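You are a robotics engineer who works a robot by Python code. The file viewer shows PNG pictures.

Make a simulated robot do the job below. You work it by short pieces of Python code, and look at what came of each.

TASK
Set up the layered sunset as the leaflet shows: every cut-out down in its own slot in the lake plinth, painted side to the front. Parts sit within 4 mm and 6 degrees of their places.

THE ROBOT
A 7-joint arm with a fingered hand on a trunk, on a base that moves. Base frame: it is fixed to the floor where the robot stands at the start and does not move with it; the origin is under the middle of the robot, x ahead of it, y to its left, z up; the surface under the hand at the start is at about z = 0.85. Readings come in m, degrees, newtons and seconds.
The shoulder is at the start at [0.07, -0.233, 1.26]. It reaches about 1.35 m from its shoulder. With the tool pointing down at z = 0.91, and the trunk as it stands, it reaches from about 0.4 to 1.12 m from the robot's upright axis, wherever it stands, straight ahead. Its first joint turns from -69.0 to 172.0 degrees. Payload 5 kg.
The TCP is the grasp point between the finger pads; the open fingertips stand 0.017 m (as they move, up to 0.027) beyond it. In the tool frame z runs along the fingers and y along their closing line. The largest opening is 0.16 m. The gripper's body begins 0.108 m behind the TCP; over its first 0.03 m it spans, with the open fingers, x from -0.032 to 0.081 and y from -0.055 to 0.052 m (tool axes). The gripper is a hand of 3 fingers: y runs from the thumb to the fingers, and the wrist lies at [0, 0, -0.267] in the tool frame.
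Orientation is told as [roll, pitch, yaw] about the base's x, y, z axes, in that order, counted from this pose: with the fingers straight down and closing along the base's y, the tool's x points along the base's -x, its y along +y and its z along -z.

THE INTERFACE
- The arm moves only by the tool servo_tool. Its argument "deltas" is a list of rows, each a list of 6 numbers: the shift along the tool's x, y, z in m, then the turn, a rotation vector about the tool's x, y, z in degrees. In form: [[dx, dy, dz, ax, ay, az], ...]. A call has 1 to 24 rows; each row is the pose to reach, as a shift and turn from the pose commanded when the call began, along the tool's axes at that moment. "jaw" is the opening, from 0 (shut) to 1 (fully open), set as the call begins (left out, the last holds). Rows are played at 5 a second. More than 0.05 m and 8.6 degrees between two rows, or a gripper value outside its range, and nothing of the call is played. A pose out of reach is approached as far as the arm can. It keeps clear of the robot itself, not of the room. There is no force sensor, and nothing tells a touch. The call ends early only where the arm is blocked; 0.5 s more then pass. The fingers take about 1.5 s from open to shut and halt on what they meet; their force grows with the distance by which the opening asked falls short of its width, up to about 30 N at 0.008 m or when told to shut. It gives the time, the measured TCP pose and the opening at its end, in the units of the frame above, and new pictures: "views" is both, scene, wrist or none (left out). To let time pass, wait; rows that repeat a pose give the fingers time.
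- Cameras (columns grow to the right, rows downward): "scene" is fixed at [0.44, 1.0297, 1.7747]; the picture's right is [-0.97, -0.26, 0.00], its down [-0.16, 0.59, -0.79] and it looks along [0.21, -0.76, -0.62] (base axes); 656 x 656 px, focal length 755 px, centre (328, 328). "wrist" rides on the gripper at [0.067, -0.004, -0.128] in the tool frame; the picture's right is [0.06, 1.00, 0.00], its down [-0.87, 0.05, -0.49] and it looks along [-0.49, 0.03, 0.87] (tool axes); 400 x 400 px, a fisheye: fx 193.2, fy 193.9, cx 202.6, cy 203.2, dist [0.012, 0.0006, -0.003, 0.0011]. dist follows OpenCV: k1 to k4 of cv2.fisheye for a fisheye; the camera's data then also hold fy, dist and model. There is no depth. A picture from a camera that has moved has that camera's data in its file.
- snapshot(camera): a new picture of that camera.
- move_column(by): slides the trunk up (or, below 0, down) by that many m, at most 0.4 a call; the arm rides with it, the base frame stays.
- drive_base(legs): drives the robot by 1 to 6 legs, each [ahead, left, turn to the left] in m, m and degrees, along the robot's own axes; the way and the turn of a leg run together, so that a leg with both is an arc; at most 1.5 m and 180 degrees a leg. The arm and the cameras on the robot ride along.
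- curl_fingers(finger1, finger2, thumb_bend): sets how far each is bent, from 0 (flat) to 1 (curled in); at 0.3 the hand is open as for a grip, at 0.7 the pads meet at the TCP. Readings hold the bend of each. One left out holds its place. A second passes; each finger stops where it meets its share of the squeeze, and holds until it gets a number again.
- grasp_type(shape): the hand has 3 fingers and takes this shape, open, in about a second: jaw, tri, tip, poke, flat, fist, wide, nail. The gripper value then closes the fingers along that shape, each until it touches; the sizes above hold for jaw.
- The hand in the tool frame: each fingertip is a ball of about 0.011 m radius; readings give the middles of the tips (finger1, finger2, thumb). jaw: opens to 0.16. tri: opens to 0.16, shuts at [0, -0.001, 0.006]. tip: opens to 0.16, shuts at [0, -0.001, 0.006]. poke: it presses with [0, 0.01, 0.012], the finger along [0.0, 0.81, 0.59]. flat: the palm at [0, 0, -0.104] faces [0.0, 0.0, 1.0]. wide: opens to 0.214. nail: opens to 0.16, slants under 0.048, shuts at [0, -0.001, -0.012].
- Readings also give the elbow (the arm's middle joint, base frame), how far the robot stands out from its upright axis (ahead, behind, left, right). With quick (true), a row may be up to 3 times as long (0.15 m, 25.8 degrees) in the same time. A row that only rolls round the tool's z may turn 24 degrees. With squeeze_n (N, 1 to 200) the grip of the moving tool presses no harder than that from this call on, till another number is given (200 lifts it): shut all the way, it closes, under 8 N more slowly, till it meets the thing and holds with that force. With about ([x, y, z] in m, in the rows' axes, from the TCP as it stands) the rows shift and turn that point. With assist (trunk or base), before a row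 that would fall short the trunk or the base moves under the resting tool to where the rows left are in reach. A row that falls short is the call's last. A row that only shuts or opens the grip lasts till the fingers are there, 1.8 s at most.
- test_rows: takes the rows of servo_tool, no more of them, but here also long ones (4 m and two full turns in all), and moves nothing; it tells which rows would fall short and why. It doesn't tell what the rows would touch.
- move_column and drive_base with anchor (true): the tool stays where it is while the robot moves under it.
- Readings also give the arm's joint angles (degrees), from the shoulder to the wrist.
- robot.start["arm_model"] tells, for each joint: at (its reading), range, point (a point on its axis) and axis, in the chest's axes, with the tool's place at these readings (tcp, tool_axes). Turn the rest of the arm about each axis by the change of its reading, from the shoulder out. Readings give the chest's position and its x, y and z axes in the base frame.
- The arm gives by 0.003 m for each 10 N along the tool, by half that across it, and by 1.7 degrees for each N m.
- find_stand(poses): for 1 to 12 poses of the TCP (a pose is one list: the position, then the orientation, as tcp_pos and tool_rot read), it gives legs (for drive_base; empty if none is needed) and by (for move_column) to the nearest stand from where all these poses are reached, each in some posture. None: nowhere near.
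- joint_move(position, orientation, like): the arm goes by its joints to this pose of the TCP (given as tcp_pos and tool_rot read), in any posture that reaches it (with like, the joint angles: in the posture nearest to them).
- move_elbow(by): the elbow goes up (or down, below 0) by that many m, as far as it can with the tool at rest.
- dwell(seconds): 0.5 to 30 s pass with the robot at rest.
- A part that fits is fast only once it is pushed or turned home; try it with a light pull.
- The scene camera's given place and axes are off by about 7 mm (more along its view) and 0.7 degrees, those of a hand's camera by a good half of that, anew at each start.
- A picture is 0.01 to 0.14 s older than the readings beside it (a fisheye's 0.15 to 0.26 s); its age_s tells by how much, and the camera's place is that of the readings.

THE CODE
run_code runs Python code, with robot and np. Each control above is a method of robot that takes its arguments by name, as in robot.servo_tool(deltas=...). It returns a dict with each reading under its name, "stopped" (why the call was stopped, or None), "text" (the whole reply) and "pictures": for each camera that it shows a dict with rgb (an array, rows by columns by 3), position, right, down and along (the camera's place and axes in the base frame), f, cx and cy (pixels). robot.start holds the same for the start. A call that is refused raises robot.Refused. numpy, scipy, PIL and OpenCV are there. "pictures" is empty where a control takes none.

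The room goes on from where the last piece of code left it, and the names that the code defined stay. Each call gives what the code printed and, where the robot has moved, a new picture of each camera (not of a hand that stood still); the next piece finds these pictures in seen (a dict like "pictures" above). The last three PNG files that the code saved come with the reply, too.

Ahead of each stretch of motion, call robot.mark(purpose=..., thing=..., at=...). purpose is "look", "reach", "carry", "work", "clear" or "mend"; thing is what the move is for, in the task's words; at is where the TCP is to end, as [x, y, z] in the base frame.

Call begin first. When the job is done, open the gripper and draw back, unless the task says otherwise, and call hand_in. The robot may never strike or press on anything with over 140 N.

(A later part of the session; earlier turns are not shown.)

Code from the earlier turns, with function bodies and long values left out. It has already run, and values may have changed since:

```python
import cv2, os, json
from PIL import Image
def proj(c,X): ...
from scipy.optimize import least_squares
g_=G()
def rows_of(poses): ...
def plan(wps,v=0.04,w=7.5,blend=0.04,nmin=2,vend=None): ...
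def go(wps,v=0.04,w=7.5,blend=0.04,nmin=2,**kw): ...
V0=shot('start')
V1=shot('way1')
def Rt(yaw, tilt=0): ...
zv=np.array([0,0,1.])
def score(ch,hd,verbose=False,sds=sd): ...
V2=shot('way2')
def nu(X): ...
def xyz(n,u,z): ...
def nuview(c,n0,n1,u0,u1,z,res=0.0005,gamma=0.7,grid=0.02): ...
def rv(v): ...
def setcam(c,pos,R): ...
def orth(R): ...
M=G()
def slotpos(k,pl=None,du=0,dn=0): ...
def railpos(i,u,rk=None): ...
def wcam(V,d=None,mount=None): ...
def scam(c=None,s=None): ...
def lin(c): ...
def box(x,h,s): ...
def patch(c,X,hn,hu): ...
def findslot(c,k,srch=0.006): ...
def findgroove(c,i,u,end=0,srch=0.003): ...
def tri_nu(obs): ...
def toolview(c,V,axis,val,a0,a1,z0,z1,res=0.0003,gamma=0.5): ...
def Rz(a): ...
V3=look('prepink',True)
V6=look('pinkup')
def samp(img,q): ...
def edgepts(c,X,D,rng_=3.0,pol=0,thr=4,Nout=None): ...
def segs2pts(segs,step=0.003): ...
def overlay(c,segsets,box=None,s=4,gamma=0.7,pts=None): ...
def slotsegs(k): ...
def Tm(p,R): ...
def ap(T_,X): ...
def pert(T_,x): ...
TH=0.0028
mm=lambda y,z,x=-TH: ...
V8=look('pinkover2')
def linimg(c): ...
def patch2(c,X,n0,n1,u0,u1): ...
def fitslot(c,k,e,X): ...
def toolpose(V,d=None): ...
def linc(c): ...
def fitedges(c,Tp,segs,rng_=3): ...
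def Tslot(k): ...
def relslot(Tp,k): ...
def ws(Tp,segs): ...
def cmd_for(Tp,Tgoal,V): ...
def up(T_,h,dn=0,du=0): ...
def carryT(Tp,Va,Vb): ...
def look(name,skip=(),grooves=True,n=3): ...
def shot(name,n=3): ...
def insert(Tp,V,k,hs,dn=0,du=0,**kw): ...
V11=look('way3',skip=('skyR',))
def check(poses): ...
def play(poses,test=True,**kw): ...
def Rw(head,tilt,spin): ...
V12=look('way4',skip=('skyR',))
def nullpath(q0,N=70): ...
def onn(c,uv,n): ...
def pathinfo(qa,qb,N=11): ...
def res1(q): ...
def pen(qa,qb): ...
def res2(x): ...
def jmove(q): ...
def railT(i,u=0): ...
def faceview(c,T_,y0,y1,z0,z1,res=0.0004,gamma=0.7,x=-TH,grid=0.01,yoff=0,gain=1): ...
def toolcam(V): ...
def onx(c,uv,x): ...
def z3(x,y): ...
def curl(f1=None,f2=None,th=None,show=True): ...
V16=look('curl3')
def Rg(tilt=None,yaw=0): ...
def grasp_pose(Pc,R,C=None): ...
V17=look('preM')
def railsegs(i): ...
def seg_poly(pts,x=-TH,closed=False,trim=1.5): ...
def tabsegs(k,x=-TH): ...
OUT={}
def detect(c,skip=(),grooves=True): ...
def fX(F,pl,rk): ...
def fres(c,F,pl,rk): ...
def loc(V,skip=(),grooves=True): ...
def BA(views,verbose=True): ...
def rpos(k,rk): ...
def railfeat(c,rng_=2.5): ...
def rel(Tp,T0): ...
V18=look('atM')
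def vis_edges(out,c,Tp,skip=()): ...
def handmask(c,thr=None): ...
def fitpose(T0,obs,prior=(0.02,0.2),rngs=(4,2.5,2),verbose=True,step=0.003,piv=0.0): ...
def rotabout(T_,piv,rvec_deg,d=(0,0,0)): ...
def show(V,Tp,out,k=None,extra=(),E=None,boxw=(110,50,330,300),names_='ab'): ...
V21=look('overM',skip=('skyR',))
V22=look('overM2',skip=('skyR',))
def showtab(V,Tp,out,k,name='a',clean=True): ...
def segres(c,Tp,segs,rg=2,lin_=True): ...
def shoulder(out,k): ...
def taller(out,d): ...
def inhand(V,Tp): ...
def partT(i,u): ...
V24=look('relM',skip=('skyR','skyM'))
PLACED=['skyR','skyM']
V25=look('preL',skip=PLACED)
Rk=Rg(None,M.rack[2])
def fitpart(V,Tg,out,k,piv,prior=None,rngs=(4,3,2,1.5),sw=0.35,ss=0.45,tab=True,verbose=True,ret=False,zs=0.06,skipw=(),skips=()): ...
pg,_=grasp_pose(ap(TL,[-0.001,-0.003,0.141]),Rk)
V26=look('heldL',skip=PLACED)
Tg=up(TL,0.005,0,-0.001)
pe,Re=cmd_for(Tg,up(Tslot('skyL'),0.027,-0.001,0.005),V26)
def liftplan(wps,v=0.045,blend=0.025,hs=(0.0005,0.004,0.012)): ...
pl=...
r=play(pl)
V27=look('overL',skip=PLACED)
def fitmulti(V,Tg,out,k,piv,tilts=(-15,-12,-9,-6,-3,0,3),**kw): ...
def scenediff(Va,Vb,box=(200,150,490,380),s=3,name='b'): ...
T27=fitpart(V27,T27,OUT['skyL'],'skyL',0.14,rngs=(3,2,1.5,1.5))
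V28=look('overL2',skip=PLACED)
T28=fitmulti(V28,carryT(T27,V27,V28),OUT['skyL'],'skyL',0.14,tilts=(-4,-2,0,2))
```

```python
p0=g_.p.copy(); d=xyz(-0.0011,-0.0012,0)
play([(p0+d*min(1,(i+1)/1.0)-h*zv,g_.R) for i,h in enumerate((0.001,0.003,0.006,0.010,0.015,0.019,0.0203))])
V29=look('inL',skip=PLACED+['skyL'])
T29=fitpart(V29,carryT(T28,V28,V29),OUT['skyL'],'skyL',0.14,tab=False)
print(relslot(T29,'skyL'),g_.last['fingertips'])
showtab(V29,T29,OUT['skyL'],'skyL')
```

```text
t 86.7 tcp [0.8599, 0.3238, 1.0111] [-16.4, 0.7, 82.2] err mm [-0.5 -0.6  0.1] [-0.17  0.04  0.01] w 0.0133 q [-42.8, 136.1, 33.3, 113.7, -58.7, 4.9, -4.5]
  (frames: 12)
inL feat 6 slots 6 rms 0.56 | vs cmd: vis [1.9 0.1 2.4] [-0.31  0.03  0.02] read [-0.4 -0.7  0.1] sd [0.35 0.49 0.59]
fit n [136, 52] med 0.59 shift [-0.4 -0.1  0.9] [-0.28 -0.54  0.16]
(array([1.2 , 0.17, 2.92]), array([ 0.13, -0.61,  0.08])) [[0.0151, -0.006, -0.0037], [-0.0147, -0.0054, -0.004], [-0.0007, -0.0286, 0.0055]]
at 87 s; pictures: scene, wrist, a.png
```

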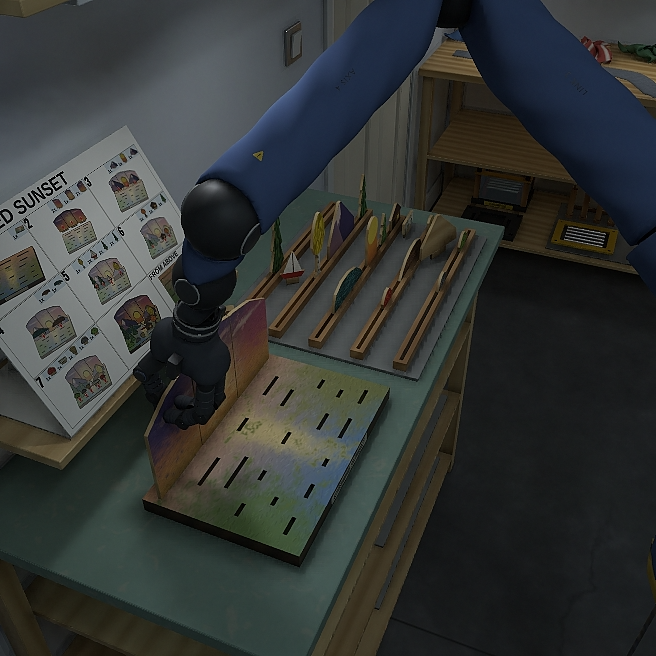

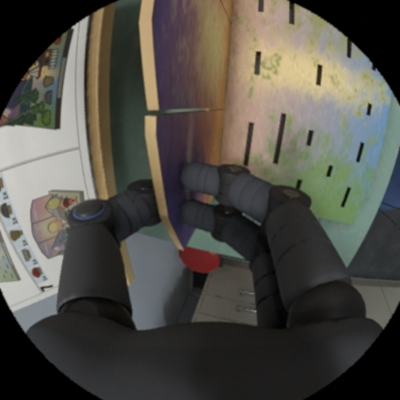

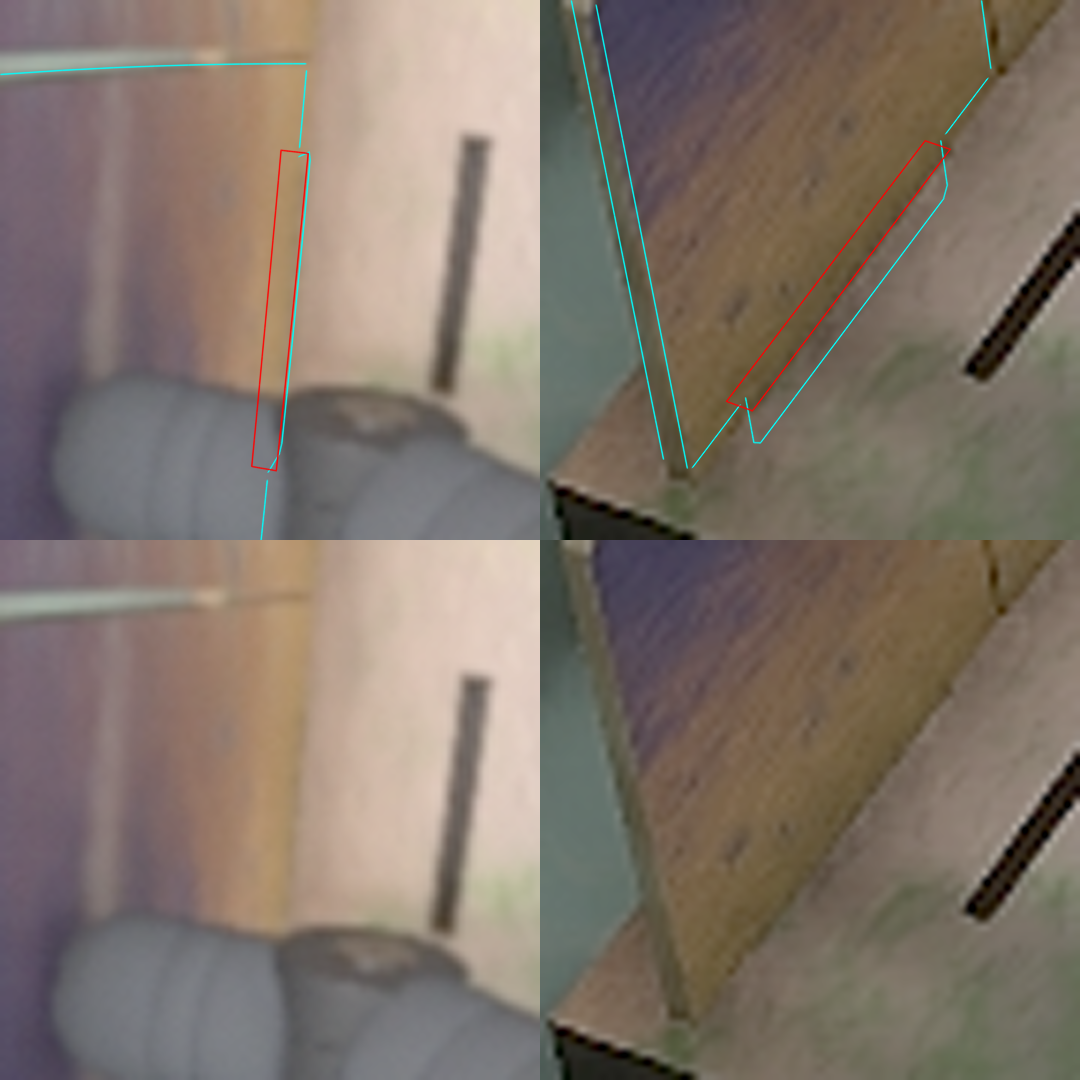

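```python
robot.mark(purpose='clear',thing='left sky panel',at=(g_.p+0.07*zv).tolist())
curl(0.62,0.62,0.61)
PLACED.append('skyL')
V30=look('relL',skip=PLACED)
TILT=24.0; CT=np.array([0,-0.014,0.0012]); Rk=Rg(None,M.rack[2])
TA=partT(3,-0.284); OUT['mtnA']=[(74,0),(72.5,37),(16,117.5),(-71,37),(-74,0)]
pg,_=grasp_pose(ap(TA,[0,0.014,0.090]),Rk)
pl=plan([(g_.p+xyz(0.001,0,0.06),g_.R),(xyz(0.76,0.36,1.115),Rk),(xyz(0.76,-0.08,1.10),Rk),(pg+xyz(-0.02,0,0.12),Rk),(pg+xyz(0.003,0,0.055),Rk)],v=0.046,blend=0.025)
robot.mark(purpose='reach',thing='tall mountain',at=pg.tolist())
r=play(pl); print('bend',r['bend'],'tips',(np.array(r['fingertips'])*1e3).round(1).tolist())
V31=look('preA',skip=PLACED)
GOOD=[V0,V1,V2,V3,V6,V8,V11,V16,V17,V18,V21,V22,V24,V25,V27,V28,V30,V31]
for V in GOOD[-9:]: loc(V,V['skip'])
BA(GOOD); M.rack[7]=0.0092
show(V31,TA,OUT['mtnA'],boxw=(130,50,350,300))
Image.fromarray(np.vstack([faceview(c,partT(2,0),-0.47,-0.0,-0.01,0.13,gain=g) for c,g in((wcam(V0),1),(scam(),1.3),(wcam(V2),1))])).save('b.png')
```

```text
bend [0.67, 0.67, 0.61] tips [[14.4, 18.1, 4.8], [-14.8, 17.8, 4.8], [0.0, -30.4, 5.3]] w 0.0354 None
  (frames: 12)
relL feat 6 slots 6 rms 0.55 | vs cmd: vis [1.7 0.7 0.8] [-0.25 -0.02  0.  ] read [-0.4 -0.8  0.4] sd [0.34 0.46 0.52]
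t 93.5 tcp [0.796, -0.384, 1.0144] [-23.8, -0.1, 82.6] err mm [-3.9  0.2  2.5] [ 0.12  0.19 -0.05] w 0.0432 q [36.0, 111.6, -52.2, 83.3, -53.1, 14.4, -76.9]
bend [0.62, 0.62, 0.61] tips [[15.3, 26.0, 6.4], [-15.7, 25.4, 6.4], [0.0, -30.4, 5.3]]
  (frames: 12)
preA feat 114 slots 0 rms 1.01 | vs cmd: vis [-3.4  0.4  2.3] [-0.16  0.21 -0.03] read [-3.9 -0.3  2.5] sd [0.36 0.52 0.25]
mount [-2.32  0.52 -0.23][-0.31 -0.19 -0.26] +- [0.52 0.55 0.74][0.07 0.07 0.07]
scene [ 1.94 -8.64  4.51][ 0.14 -0.07  0.42] 91
pl [9.65, -2.25, 6.57, 877.84, -2.99]
rack [600.34, 84.96, 12.14, 876.54, 51.28, -450.31, 12.64, 13082.35] med 0.29
pinkup 62 [-0.54 -0.51  1.6 ][ 0.03 -0.06 -0.08] 0.33
pinkover2 19 [-0.7  -1.05 -0.02][0.18 0.22 0.01] 0.67
way3 25 [ 0.25 -0.23  0.22][-0.07 -0.08  0.04] 0.52
curl3 39 [-0.2   0.04 -0.08][ 0.01  0.04 -0.03] 0.28
preM 39 [-0.15  0.03 -0.05][-0.02  0.02  0.05] 0.27
atM 49 [ 1.24  0.59 -0.25][-0.07 -0.02 -0.11] 0.43
overM 9 [-1.61  1.48 -0.83][ 0.04  0.06 -0.02] 0.53
overM2 9 [-0.54  0.19 -1.19][-0.01  0.03  0.01] 0.51
relM 7 [ 0.32  0.48 -0.75][-0.   -0.05 -0.01] 0.41
preL 63 [ 0.96 -0.25  0.  ][-0.02 -0.01  0.26] 0.29
overL 6 [ 0.36 -0.46 -0.43][-0.07 -0.07  0.09] 0.38
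overL2 6 [ 0.35 -1.27 -0.46][-0.12 -0.03  0.02] 0.24
relL 6 [0.94 0.12 0.09][-0.03 -0.01  0.08] 0.29
preA 115 [-1.35 -0.17  0.65][-0.11  0.14  0.03] 0.34
at 93 s; pictures: scene, wrist, a.png, b.png
```

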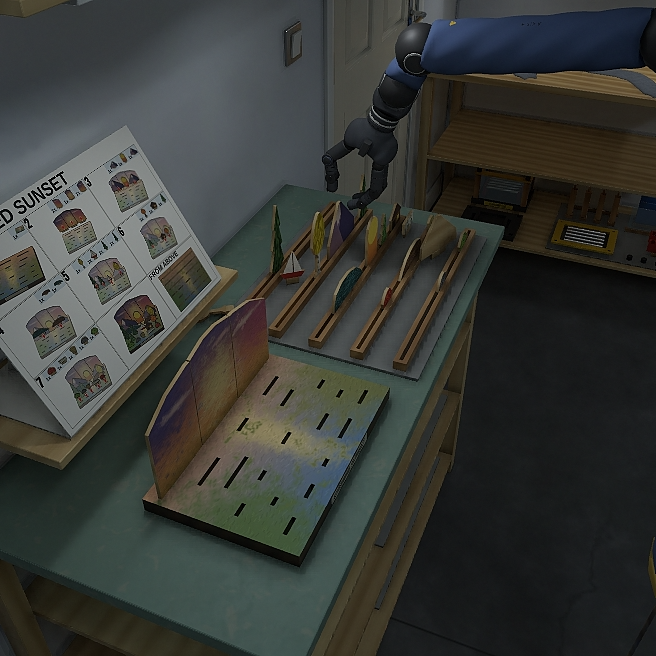

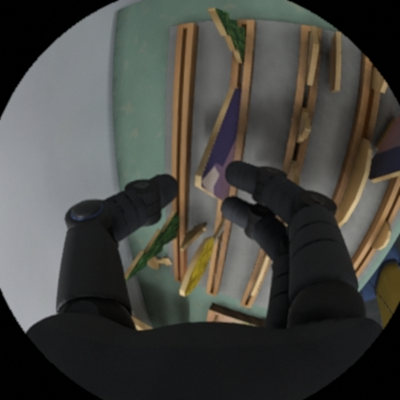

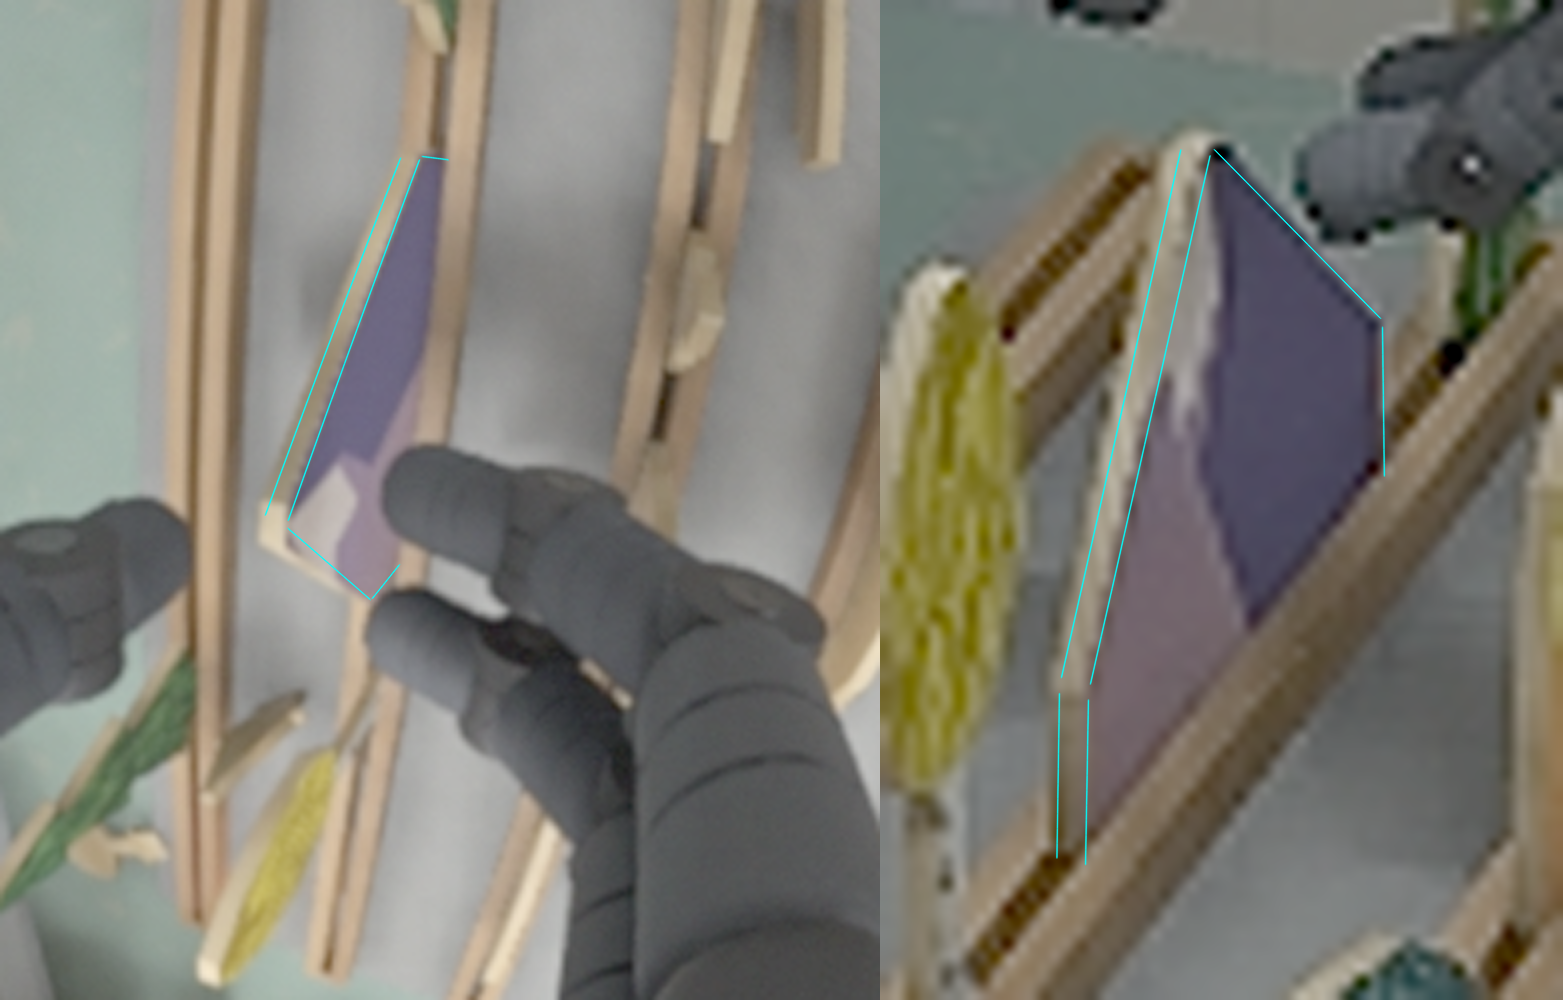

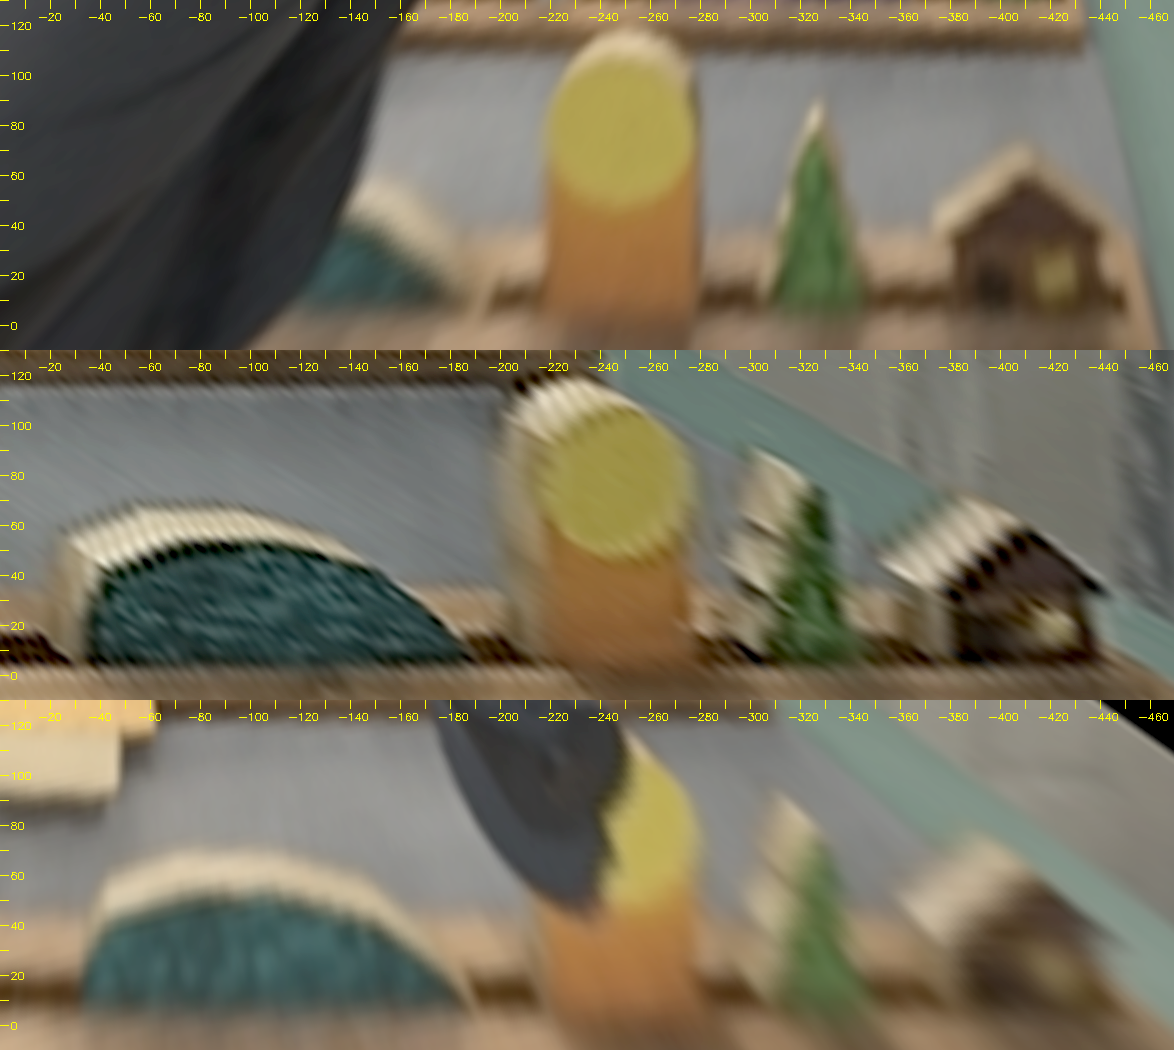

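```python
def refine(out,T0,cams,sig=0.002,lean=0.02,rngs=(3,2,1.5),skipz=0.006,recenter=True):
    """fit polygon and lean of a part standing in a rail. cams: list of (cam,sigma)"""
    P0=np.array(out,float); x=np.zeros(P0.size+2); n=len(P0)
    def un(x):
        Pp=P0+x[:-2].reshape(-1,2); Pp[[0,-1],1]=0
        return Pp,rotabout(T0,0,[0,np.degrees(x[-1]),0],(x[-2],0,0))
    area=np.sum(P0[:,0]*np.roll(P0[:,1],-1)-np.roll(P0[:,0],-1)*P0[:,1])
    for rg in rngs:
        Pp,Tc=un(x); E=[]
        for c,sg in cams:
            o=ap(np.linalg.inv(Tc),c['position'])*1e3; I=[];t=[];xs=[]; sgn=1 if o[0]<0 else -1
            for i in range(n-1):
                a,b=Pp[i],Pp[i+1]; L=np.linalg.norm(b-a); d=(b-a)/L; nrm=np.array([d[1],-d[0]])*np.sign(area); v=o-np.r_[0,(a+b)/2]
                m=max(1,int((L-2)/2.5))
                for xx in([-TH*sgn]+([TH*sgn] if v[1:]@nrm/np.linalg.norm(v)>0.3 else [])):
                    for tt in (1+(L-2)*(np.arange(m)+.5)/m)/L:
                        if (a+(b-a)*tt)[1]>skipz*1e3+3: I.append(i);t.append(tt);xs.append(xx)
            I,t,xs=np.array(I),np.array(t)[:,None],np.array(xs)
            X=np.c_[xs,(Pp[I]*(1-t)+Pp[I+1]*t)*1e-3]; D=np.c_[0*xs,Pp[I+1]-Pp[I]]; D/=np.linalg.norm(D,axis=1)[:,None]
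            q,nn,ok=edgepts(linc(c),ap(Tc,X),D@Tc[:3,:3].T,rg if c.get('model') else 1.25,thr=0.5)
            mk=handmask(c); qi=np.clip(q.round().astype(int),0,mk.shape[0]-1); ok&=~mk[qi[:,1],qi[:,0]]
            E.append((c,sg,I[ok],t[ok],xs[ok],q[ok],nn[ok]))
        def f(x):
            Pp,Tc=un(x)
            return np.concatenate([x[:-2]/(sig*1e3),[x[-2]/0.3,x[-1]/lean]]+[((proj(c,ap(Tc,np.c_[xs,(Pp[I]*(1-t)+Pp[I+1]*t)*1e-3]))-q)*nn).sum(1)/sg for c,sg,I,t,xs,q,nn in E])
        npri=len(x)
        def rho(z):
            r=np.stack([np.log1p(z),1/(1+z),-1/(1+z)**2]); r[0,:npri]=z[:npri]; r[1,:npri]=1; r[2,:npri]=0; return r
        s=least_squares(f,x,loss=rho,x_scale=np.r_[np.ones(len(x)-1),0.01]); x=s.x
    Pp,Tc=un(x)
    if recenter:
        c0=(Pp[0,0]+Pp[-1,0])/2 if recenter is True else recenter(Pp); Pp[:,0]-=c0; Tc=Tc@Tm([0,c0*1e-3,0],np.eye(3))
    print('outline',Pp.round(1).tolist(),'pose',rel(Tc,T0),'med',np.median(abs(s.fun[npri:])).round(2),[len(e[2]) for e in E])
    return [tuple(p) for p in Pp],Tc
TS=partT(2,-0.248)
OUT['sun']=[(30,0),(30,79)]+[(30*np.cos(a),78+30*np.sin(a)) for a in np.radians([30,60,90,120,150])]+[(-30,79),(-30,0)]
pg,_=grasp_pose(ap(TS,[0,0,0.080]),Rk)
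robot.mark(purpose='reach',thing='sun',at=pg.tolist())
r=go([(g_.p+xyz(-0.025,0.005,0.015),Rk),(pg+xyz(0.012,0,0.078),Rk),(pg+xyz(0.003,0,0.052),Rk)],v=0.028,blend=0.015)
V32=look('preSun',skip=PLACED)
OUT['sun'],TS2=refine(OUT['sun'],TS,[(wcam(V32),0.35),(wcam(V0),0.35),(scam(),0.6),(wcam(V31),0.5)])
show(V32,TS2,OUT['sun'],boxw=(130,50,350,300))
```

```text
t 95.1 tcp [0.7215, -0.3513, 0.9989] [-23.9, 0.0, 82.5] err mm [ 2.9  0.3 -0.5] [ 0.01  0.1  -0.15] w 0.0432 q [43.2, 118.7, -63.3, 96.2, -47.4, 12.0, -71.9]
  (frames: 12)
preSun feat 111 slots 0 rms 0.56 | vs cmd: vis [3.9 0.3 0.6] [-0.17  0.02 -0.11] read [ 2.8  0.7 -0.5] sd [0.27 0.53 0.24]
outline [[30.5, 0.0], [30.9, 78.4], [26.0, 91.9], [13.5, 104.1], [-0.6, 108.3], [-14.6, 104.3], [-25.7, 93.0], [-29.7, 78.7], [-30.5, 0.0]] pose (array([0.22, 0.44, 0.  ]), array([ 0.  , -0.02, -0.  ])) med 0.4 [90, 70, 115, 20]
at 95 s; pictures: scene, wrist, a.png
```

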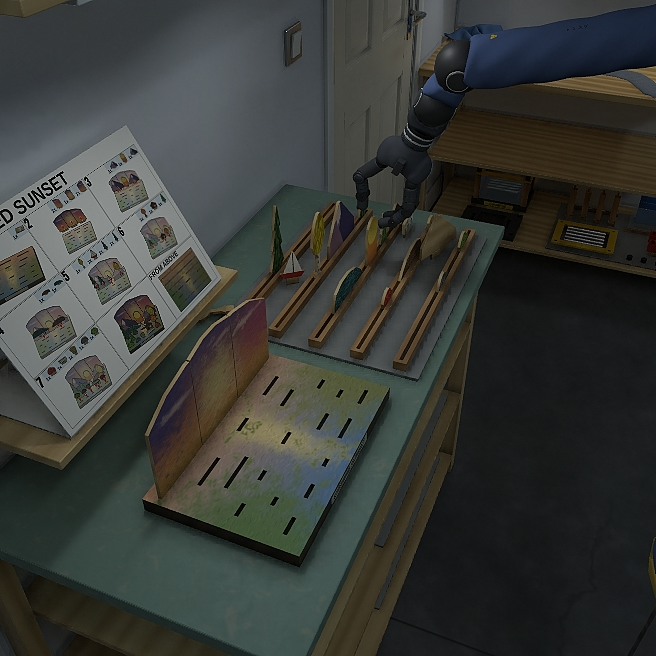

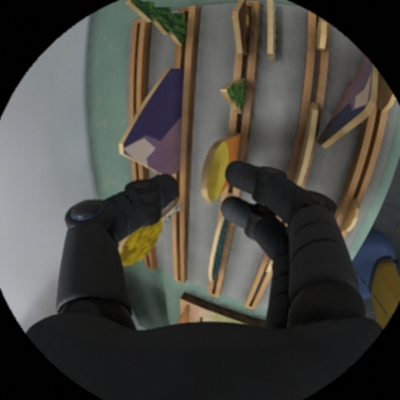

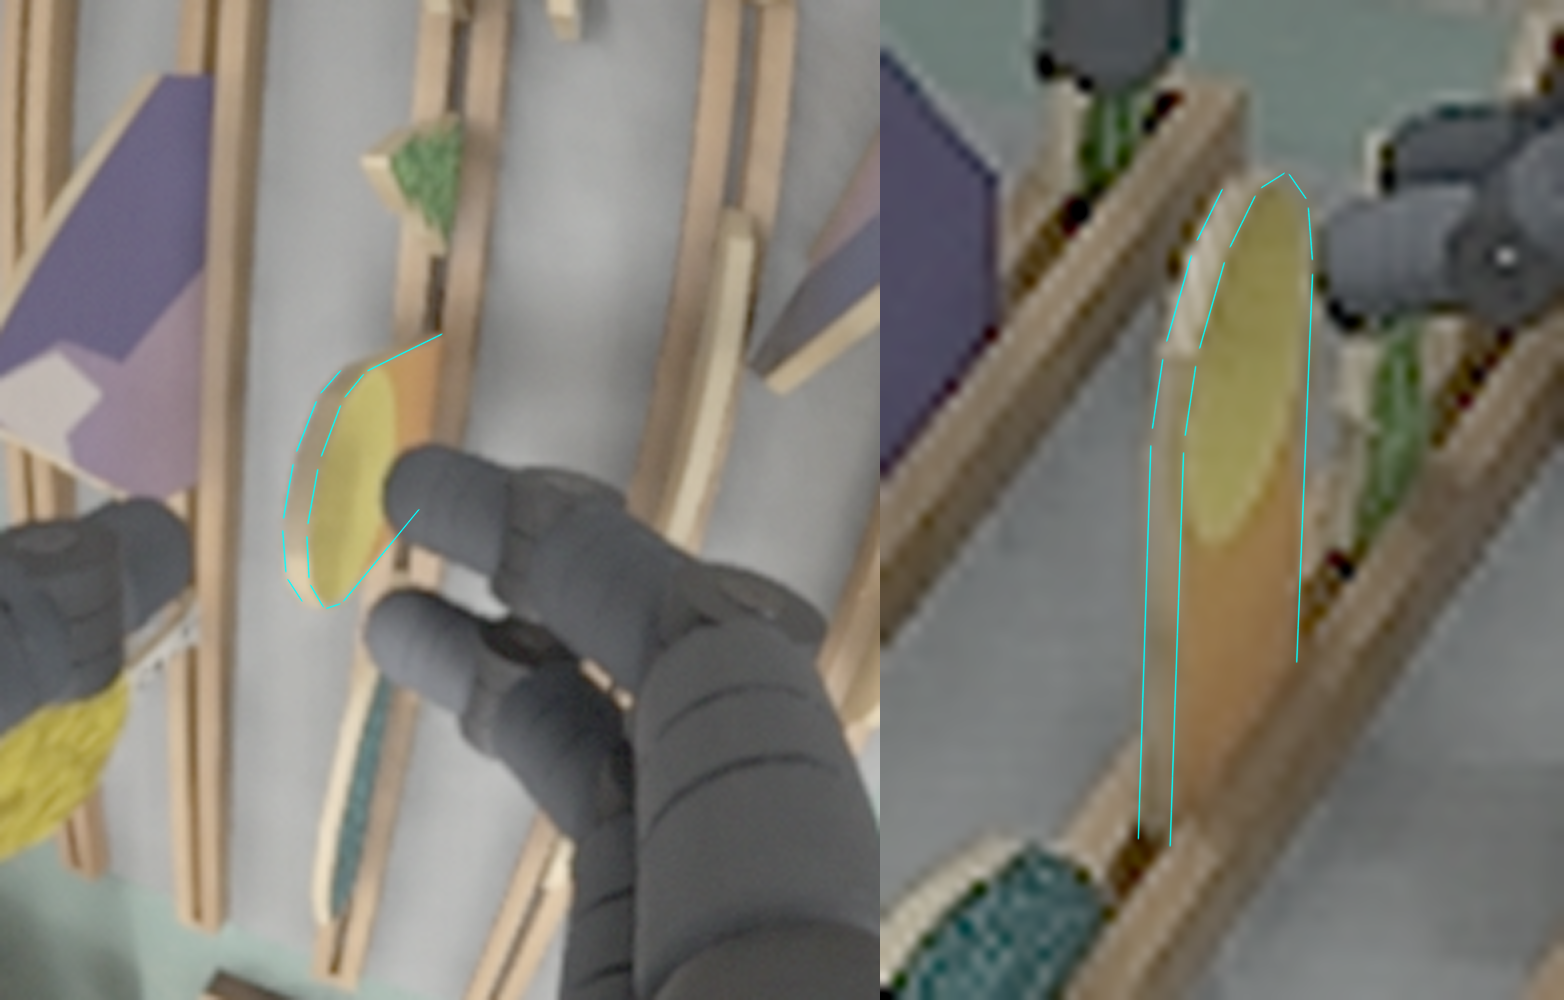

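```python
TS=TS2
pg,_=grasp_pose(ap(TS,[0,0,0.081]),Rk)
go([(pg,Rk)],v=0.018)
curl(0.9,0.9,0.635)
V33=look('heldSun',skip=PLACED)
robot.mark(purpose='carry',thing='sun',at=(slotpos('sun')+0.08*zv).tolist())
Tg=up(TS,0.003)
pe,Re=cmd_for(Tg,up(Tslot('sun'),0.032,-0.012,0.0),V33)
pl=liftplan([(pg+0.075*zv,Rk),(xyz(0.74,-0.12,1.06),Rk),(xyz(0.73,0.2,1.04),Re),(pe+xyz(-0.003,0,0.02),Re),(pe,Re)])
r=play(pl); print(len(pl),'bend',r['bend'],'tips',(np.array(r['fingertips'])*1e3).round(1).tolist())
V34=look('overSun',skip=PLACED)
T34=fitmulti(V34,carryT(Tg,V33,V34),OUT['sun'],'sun',0.08,tilts=(-9,-6,-3,0,3,6))
print(relslot(T34,'sun')); inhand(V34,T34)
show(V34,T34,OUT['sun'],'sun',slotsegs('sun'))
```

```text
t 96.6 tcp [0.7167, -0.3504, 0.9494] [-23.9, 0.0, 82.5] err mm [0.8 0.4 1. ] [ 0.01  0.1  -0.15] w 0.0432 q [43.7, 117.4, -68.5, 96.7, -42.7, 9.9, -71.7]
bend [0.76, 0.76, 0.63] tips [[15.2, -1.1, -5.1], [-15.8, -0.7, -3.9], [0.2, -27.2, 5.3]] w 0.0164 None
  (frames: 12)
heldSun feat 93 slots 0 rms 0.64 | vs cmd: vis [ 0.9 -1.2  0.3] [-0.14  0.1  -0.13] read [ 1.2 -0.2 -0.3] sd [0.18 0.58 0.19]
t 103.4 tcp [0.7942, 0.2031, 0.9819] [-23.9, 0.0, 82.5] err mm [-0.6 -0.8 -1.3] [0.01 0.08 0.16] w 0.0146 q [-29.7, 123.2, 17.8, 127.4, -56.3, -10.8, -9.3]
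19 bend [0.8, 0.79, 0.39] tips [[15.5, -8.1, -10.3], [-16.3, -5.9, -9.4], [-0.6, -26.2, 6.0]]
  (frames: 12)
overSun feat 13 slots 13 rms 0.91 | vs cmd: vis [-0.8 -1.4 -0.8] [-0.2   0.01  0.15] read [-0.5 -0.9 -1.3] sd [0.27 0.39 0.31]
[(np.float64(1.05), 0), (np.float64(1.05), 3), (np.float64(1.51), 6), (np.float64(2.29), -9), (np.float64(2.49), -3), (np.float64(2.57), -6)]
fit n [62, 69] med 0.49 shift [-0. -0.  0.] [ 0.05 -0.01 -0.02]
(array([-16.56,  -1.04,  33.48]), array([ 0.33,  2.75, -0.53]))
in hand: tilt 26.7 yaw 0.6 C [  0.3 -13.9   1.2] h 75.8
at 103 s; pictures: scene, wrist, a.png
```

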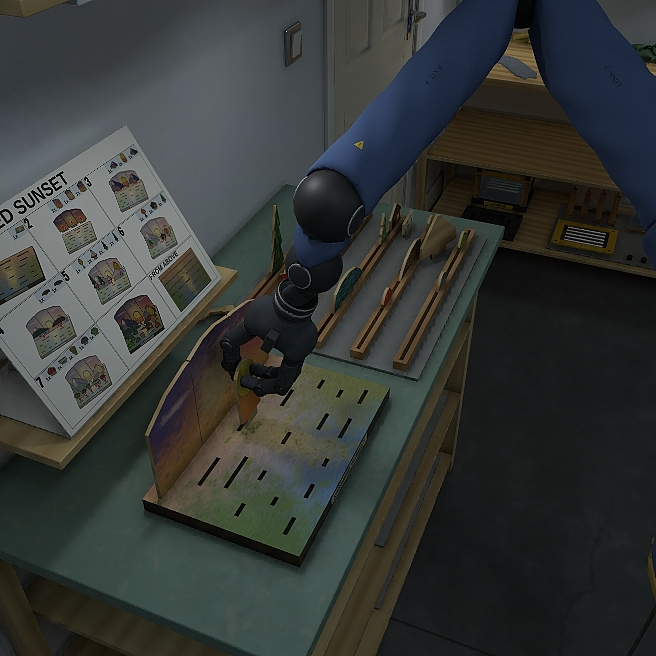

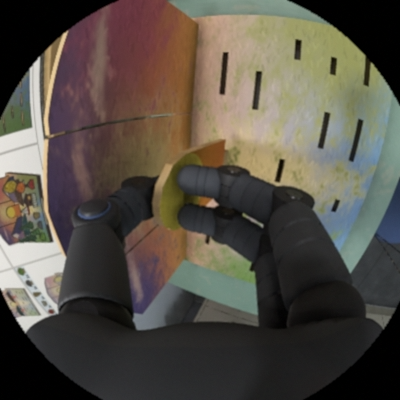

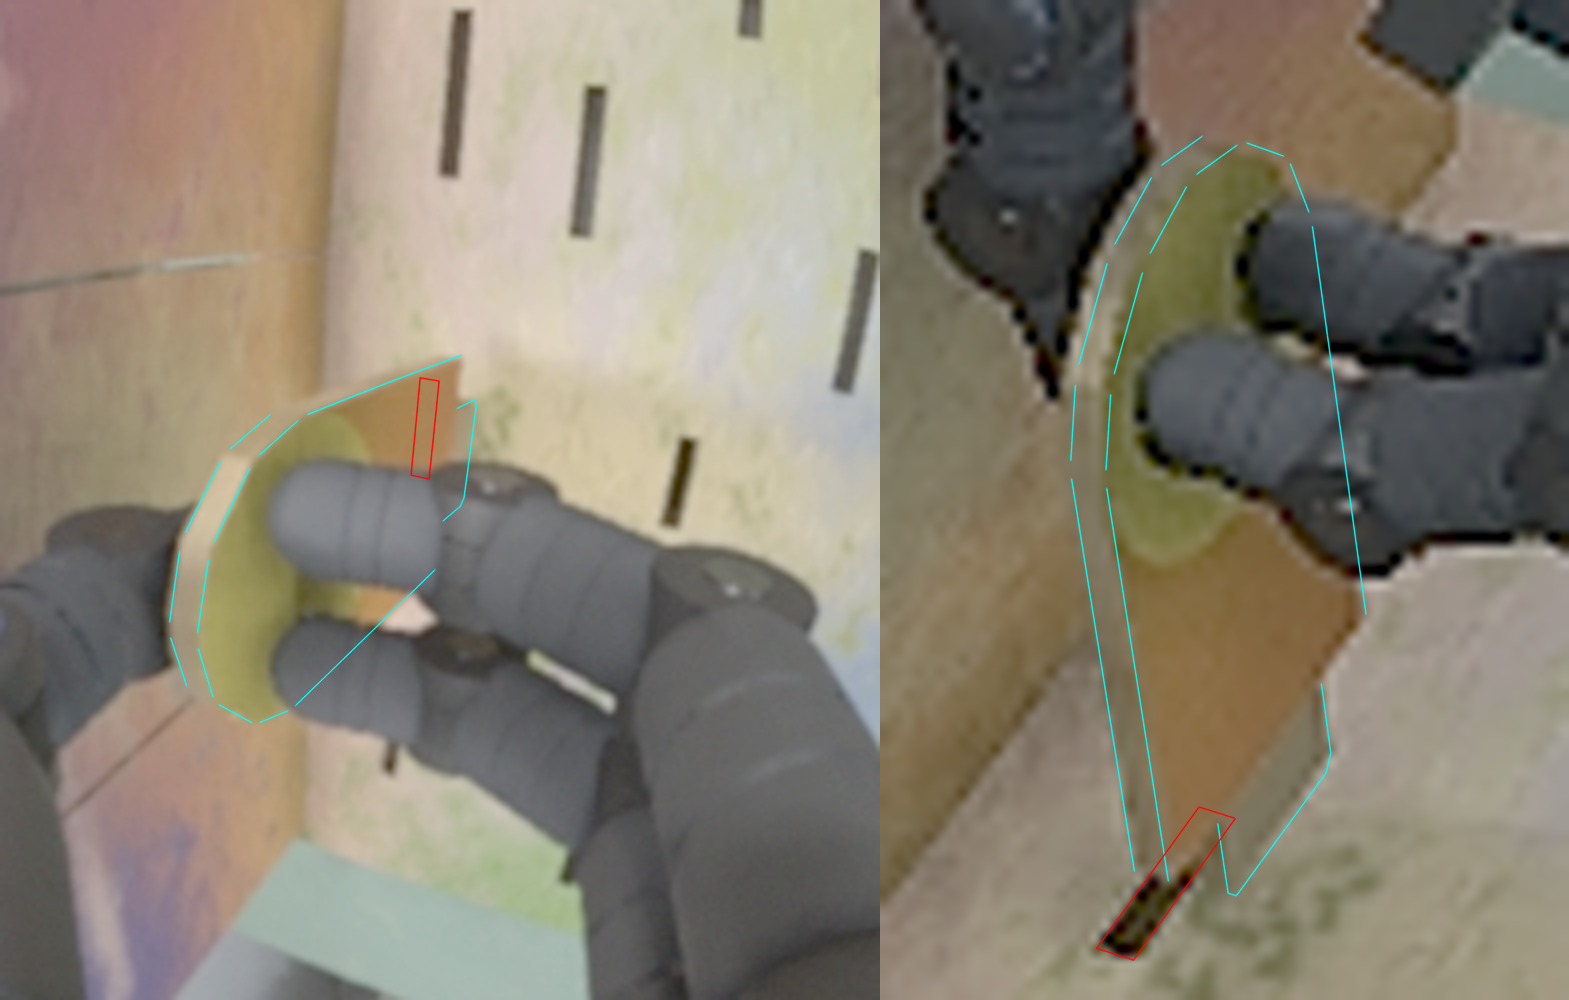

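```python
def hover(V,Tp,k,h=0.0205,dn=0,du=0,**kw):
    pl=plan([cmd_for(Tp,up(Tslot(k),h,dn,du),V)],v=0.008,w=2.5); return play(pl,**kw)
hover(V34,T34,'sun')
V35=look('overSun2',skip=PLACED+['sun'])
T35=fitpart(V35,carryT(T34,V34,V35),OUT['sun'],'sun',0.08,prior=[0.001,0.001,0.001,0.01,0.02,0.02],rngs=(2,1.5,1.5))
print(relslot(T35,'sun')); inhand(V35,T35)
showtab(V35,T35,OUT['sun'],'sun')
```

```text
t 104.4 tcp [0.8082, 0.2051, 0.9699] [-26.5, 0.1, 83.0] err mm [0.1 1.6 0.2] [0.26 0.2  0.14] w 0.0146 q [-32.1, 123.5, 17.9, 126.8, -54.3, -14.8, -10.1]
  (frames: 12)
overSun2 feat 13 slots 13 rms 0.89 | vs cmd: vis [-0.3  0.   0.7] [0.08 0.26 0.07] read [-0.1  1.6  0.2] sd [0.24 0.3  0.29]
fit n [58, 64] med 0.71 shift [ 1.   0.8 -1.3] [-0.15  0.11  0.43]
(array([ 1.03,  2.36, 20.64]), array([0.14, 0.36, 0.36]))
in hand: tilt 26.8 yaw 0.2 C [ -0.5 -14.9   1.2] h 77.5
at 104 s; pictures: scene, wrist, a.png
```

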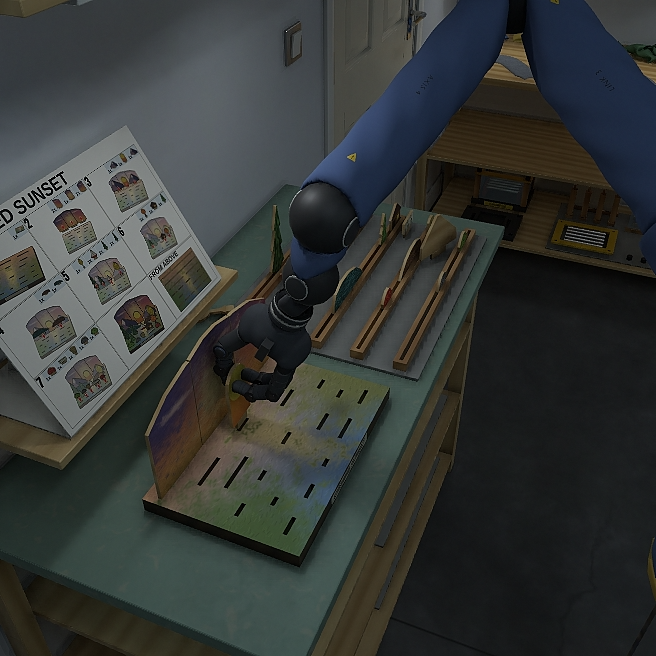

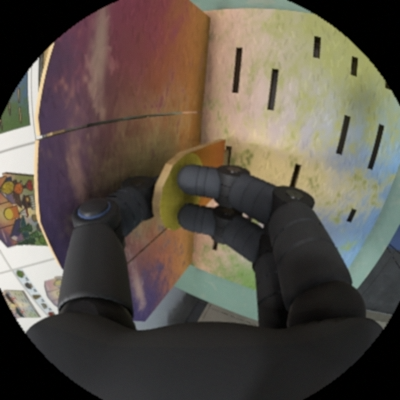

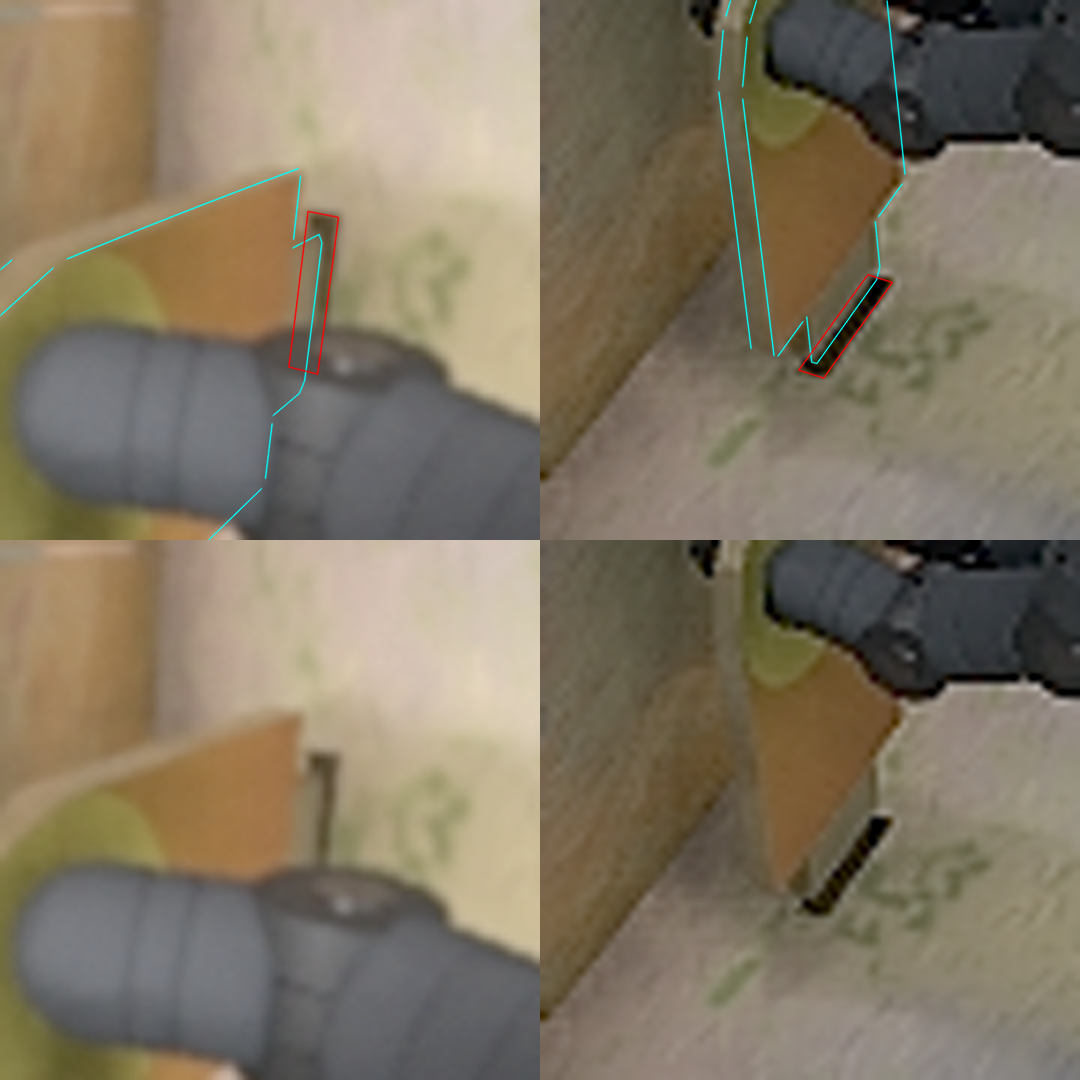

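```python
def seat(dn,du,h,extra=0.5):
    p0=g_.p.copy(); d=xyz(dn*1e-3,du*1e-3,0); gap=max(h-16.3,0)
    hs=[gap*0.25,gap*0.7,gap+1.5,gap+5,gap+10,h-2,h+extra]
    return play([(p0+d-x*1e-3*zv,g_.R) for x in hs])
seat(-0.7,-2.0,20.8)
V36=look('inSun',skip=PLACED+['sun'])
T36=fitpart(V36,carryT(T35,V35,V36),OUT['sun'],'sun',0.08,tab=False)
print(relslot(T36,'sun'),g_.last['fingertips'])
showtab(V36,T36,OUT['sun'],'sun')
```

```text
t 106.1 tcp [0.8069, 0.2022, 0.9491] [-26.5, 0.1, 83.1] err mm [-0.2  0.6  0.7] [0.26 0.2  0.24] w 0.0146 q [-34.1, 123.1, 17.5, 126.7, -52.9, -16.8, -10.5]
  (frames: 12)
inSun feat 11 slots 11 rms 0.96 | vs cmd: vis [ 0.4 -0.   1.8] [0.1  0.2  0.22] read [-0.3  0.5  0.7] sd [0.22 0.26 0.28]
fit n [46, 38] med 0.54 shift [-0.3 -0.3  0.4] [-0.02  0.18 -0.14]
(array([0.43, 0.07, 0.84]), array([0.14, 0.48, 0.37])) [[0.0155, -0.0081, -0.0103], [-0.0163, -0.0059, -0.0094], [-0.0006, -0.0262, 0.006]]
at 106 s; pictures: scene, wrist, a.png
```

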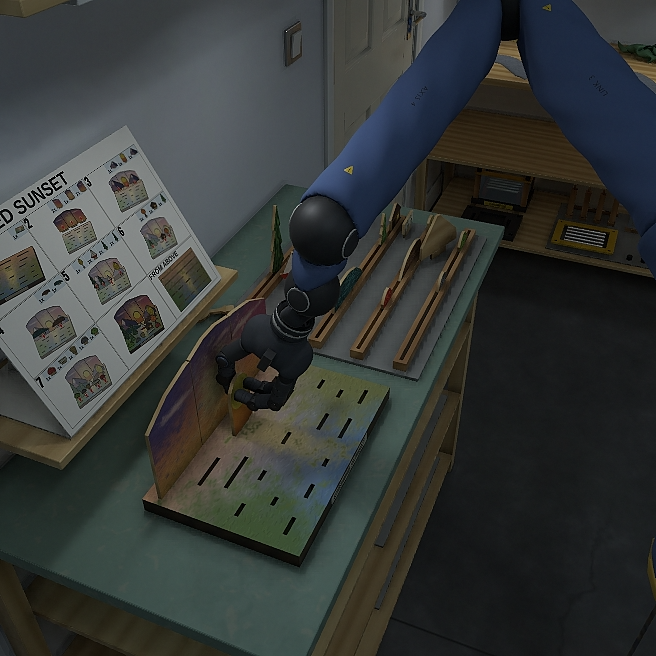

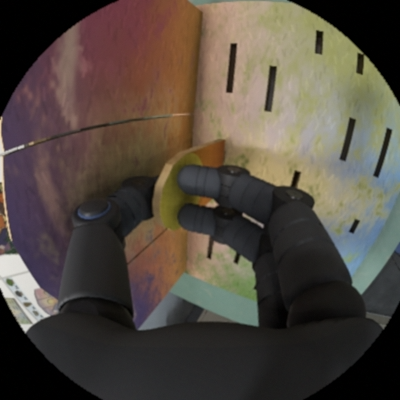

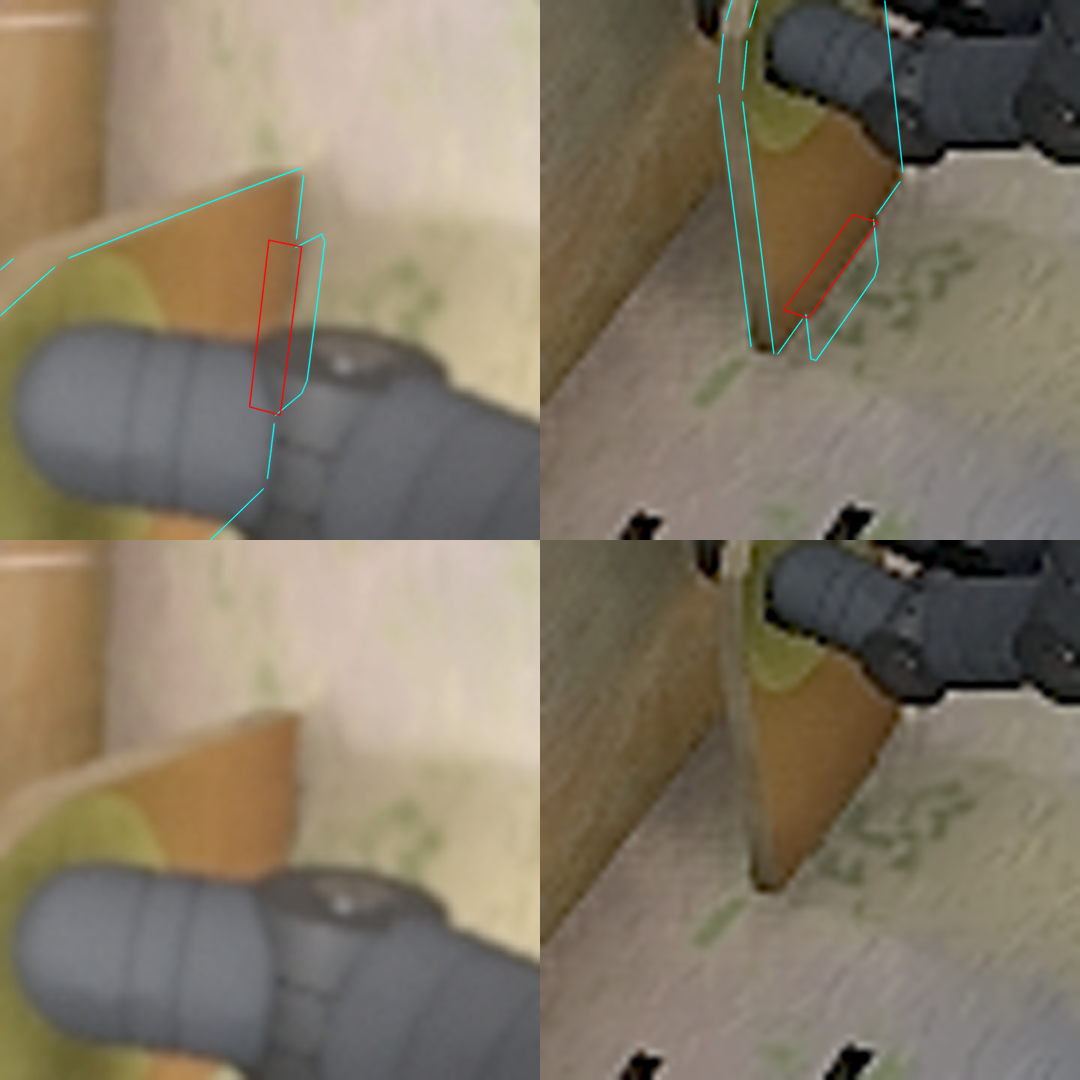

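```python
OUT['mtnA']=[(74,0),(72.5,37),(22,116),(10,117),(-71,37),(-74,0)]
OUT['mtnA'],TA2=refine(OUT['mtnA'],TA,[(wcam(V31),0.35),(wcam(V32),0.35),(wcam(V0),0.35),(scam(),0.6),(wcam(V12),0.6)])
def release(k,label):
    robot.mark(purpose='clear',thing=label,at=(g_.p+0.06*zv).tolist())
    curl(0.62,0.62,0.61,show=False); PLACED.append(k)
def tips(): r=g_.last; print('bend',r['bend'],'tips',(np.array(r['fingertips'])*1e3).round(1).tolist())
def reach(label,wps,pg,R,top=0.05,back=0.006):
    robot.mark(purpose='reach',thing=label,at=pg.tolist())
    nb=R@np.array([0,-1,0]); nb[2]=0; nb/=np.linalg.norm(nb)
    pl=plan(wps+[(pg+back*nb+(top+0.02)*zv,R),(pg+back*nb*0.8+(top-0.012)*zv,R)],v=0.046,blend=0.02)
    pl+=[(pg+nb*b+h*zv,R) for b,h in((0.6*back,(top-0.012)*0.62),(0.35*back,(top-0.012)*0.28),(0.1*back,0.003),(0,0))]
    return play(pl)
release('sun','sun')
pg,_=grasp_pose(ap(TA2,[0,0.014,0.086]),Rk)
reach('tall mountain',[(g_.p+xyz(0.001,0,0.06),g_.R),(xyz(0.735,0.22,1.05),Rk),(xyz(0.76,-0.15,1.06),Rk)],pg,Rk,top=0.055); tips()
V37=look('atA',skip=PLACED)
show(V37,TA2,OUT['mtnA'],boxw=(110,50,330,300))
```

```text
outline [[74.0, 0.0], [75.1, 36.5], [21.7, 117.9], [11.8, 117.9], [-70.9, 37.5], [-74.0, 0.0]] pose (array([ 0.18, -1.2 ,  0.  ]), array([ 0.  ,  0.14, -0.  ])) med 0.47 [144, 126, 124, 146, 60]
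t 112.7 tcp [0.7975, -0.3826, 0.9516] [-23.8, 0.0, 82.6] err mm [ 0.4  2.5 -1.3] [ 0.03  0.2  -0.05] w 0.0463 q [23.5, 112.9, -54.3, 84.6, -38.3, 16.6, -70.4]
bend [0.62, 0.62, 0.6] tips [[14.5, 25.7, 6.4], [-14.5, 25.9, 6.2], [0.5, -32.9, 5.4]]
  (frames: 12)
atA feat 101 slots 0 rms 0.86 | vs cmd: vis [1.2 0.8 1.1] [-0.23  0.2   0.03] read [ 0.   2.5 -1.3] sd [0.2  0.49 0.2 ]
at 113 s; pictures: scene, wrist, a.png
```

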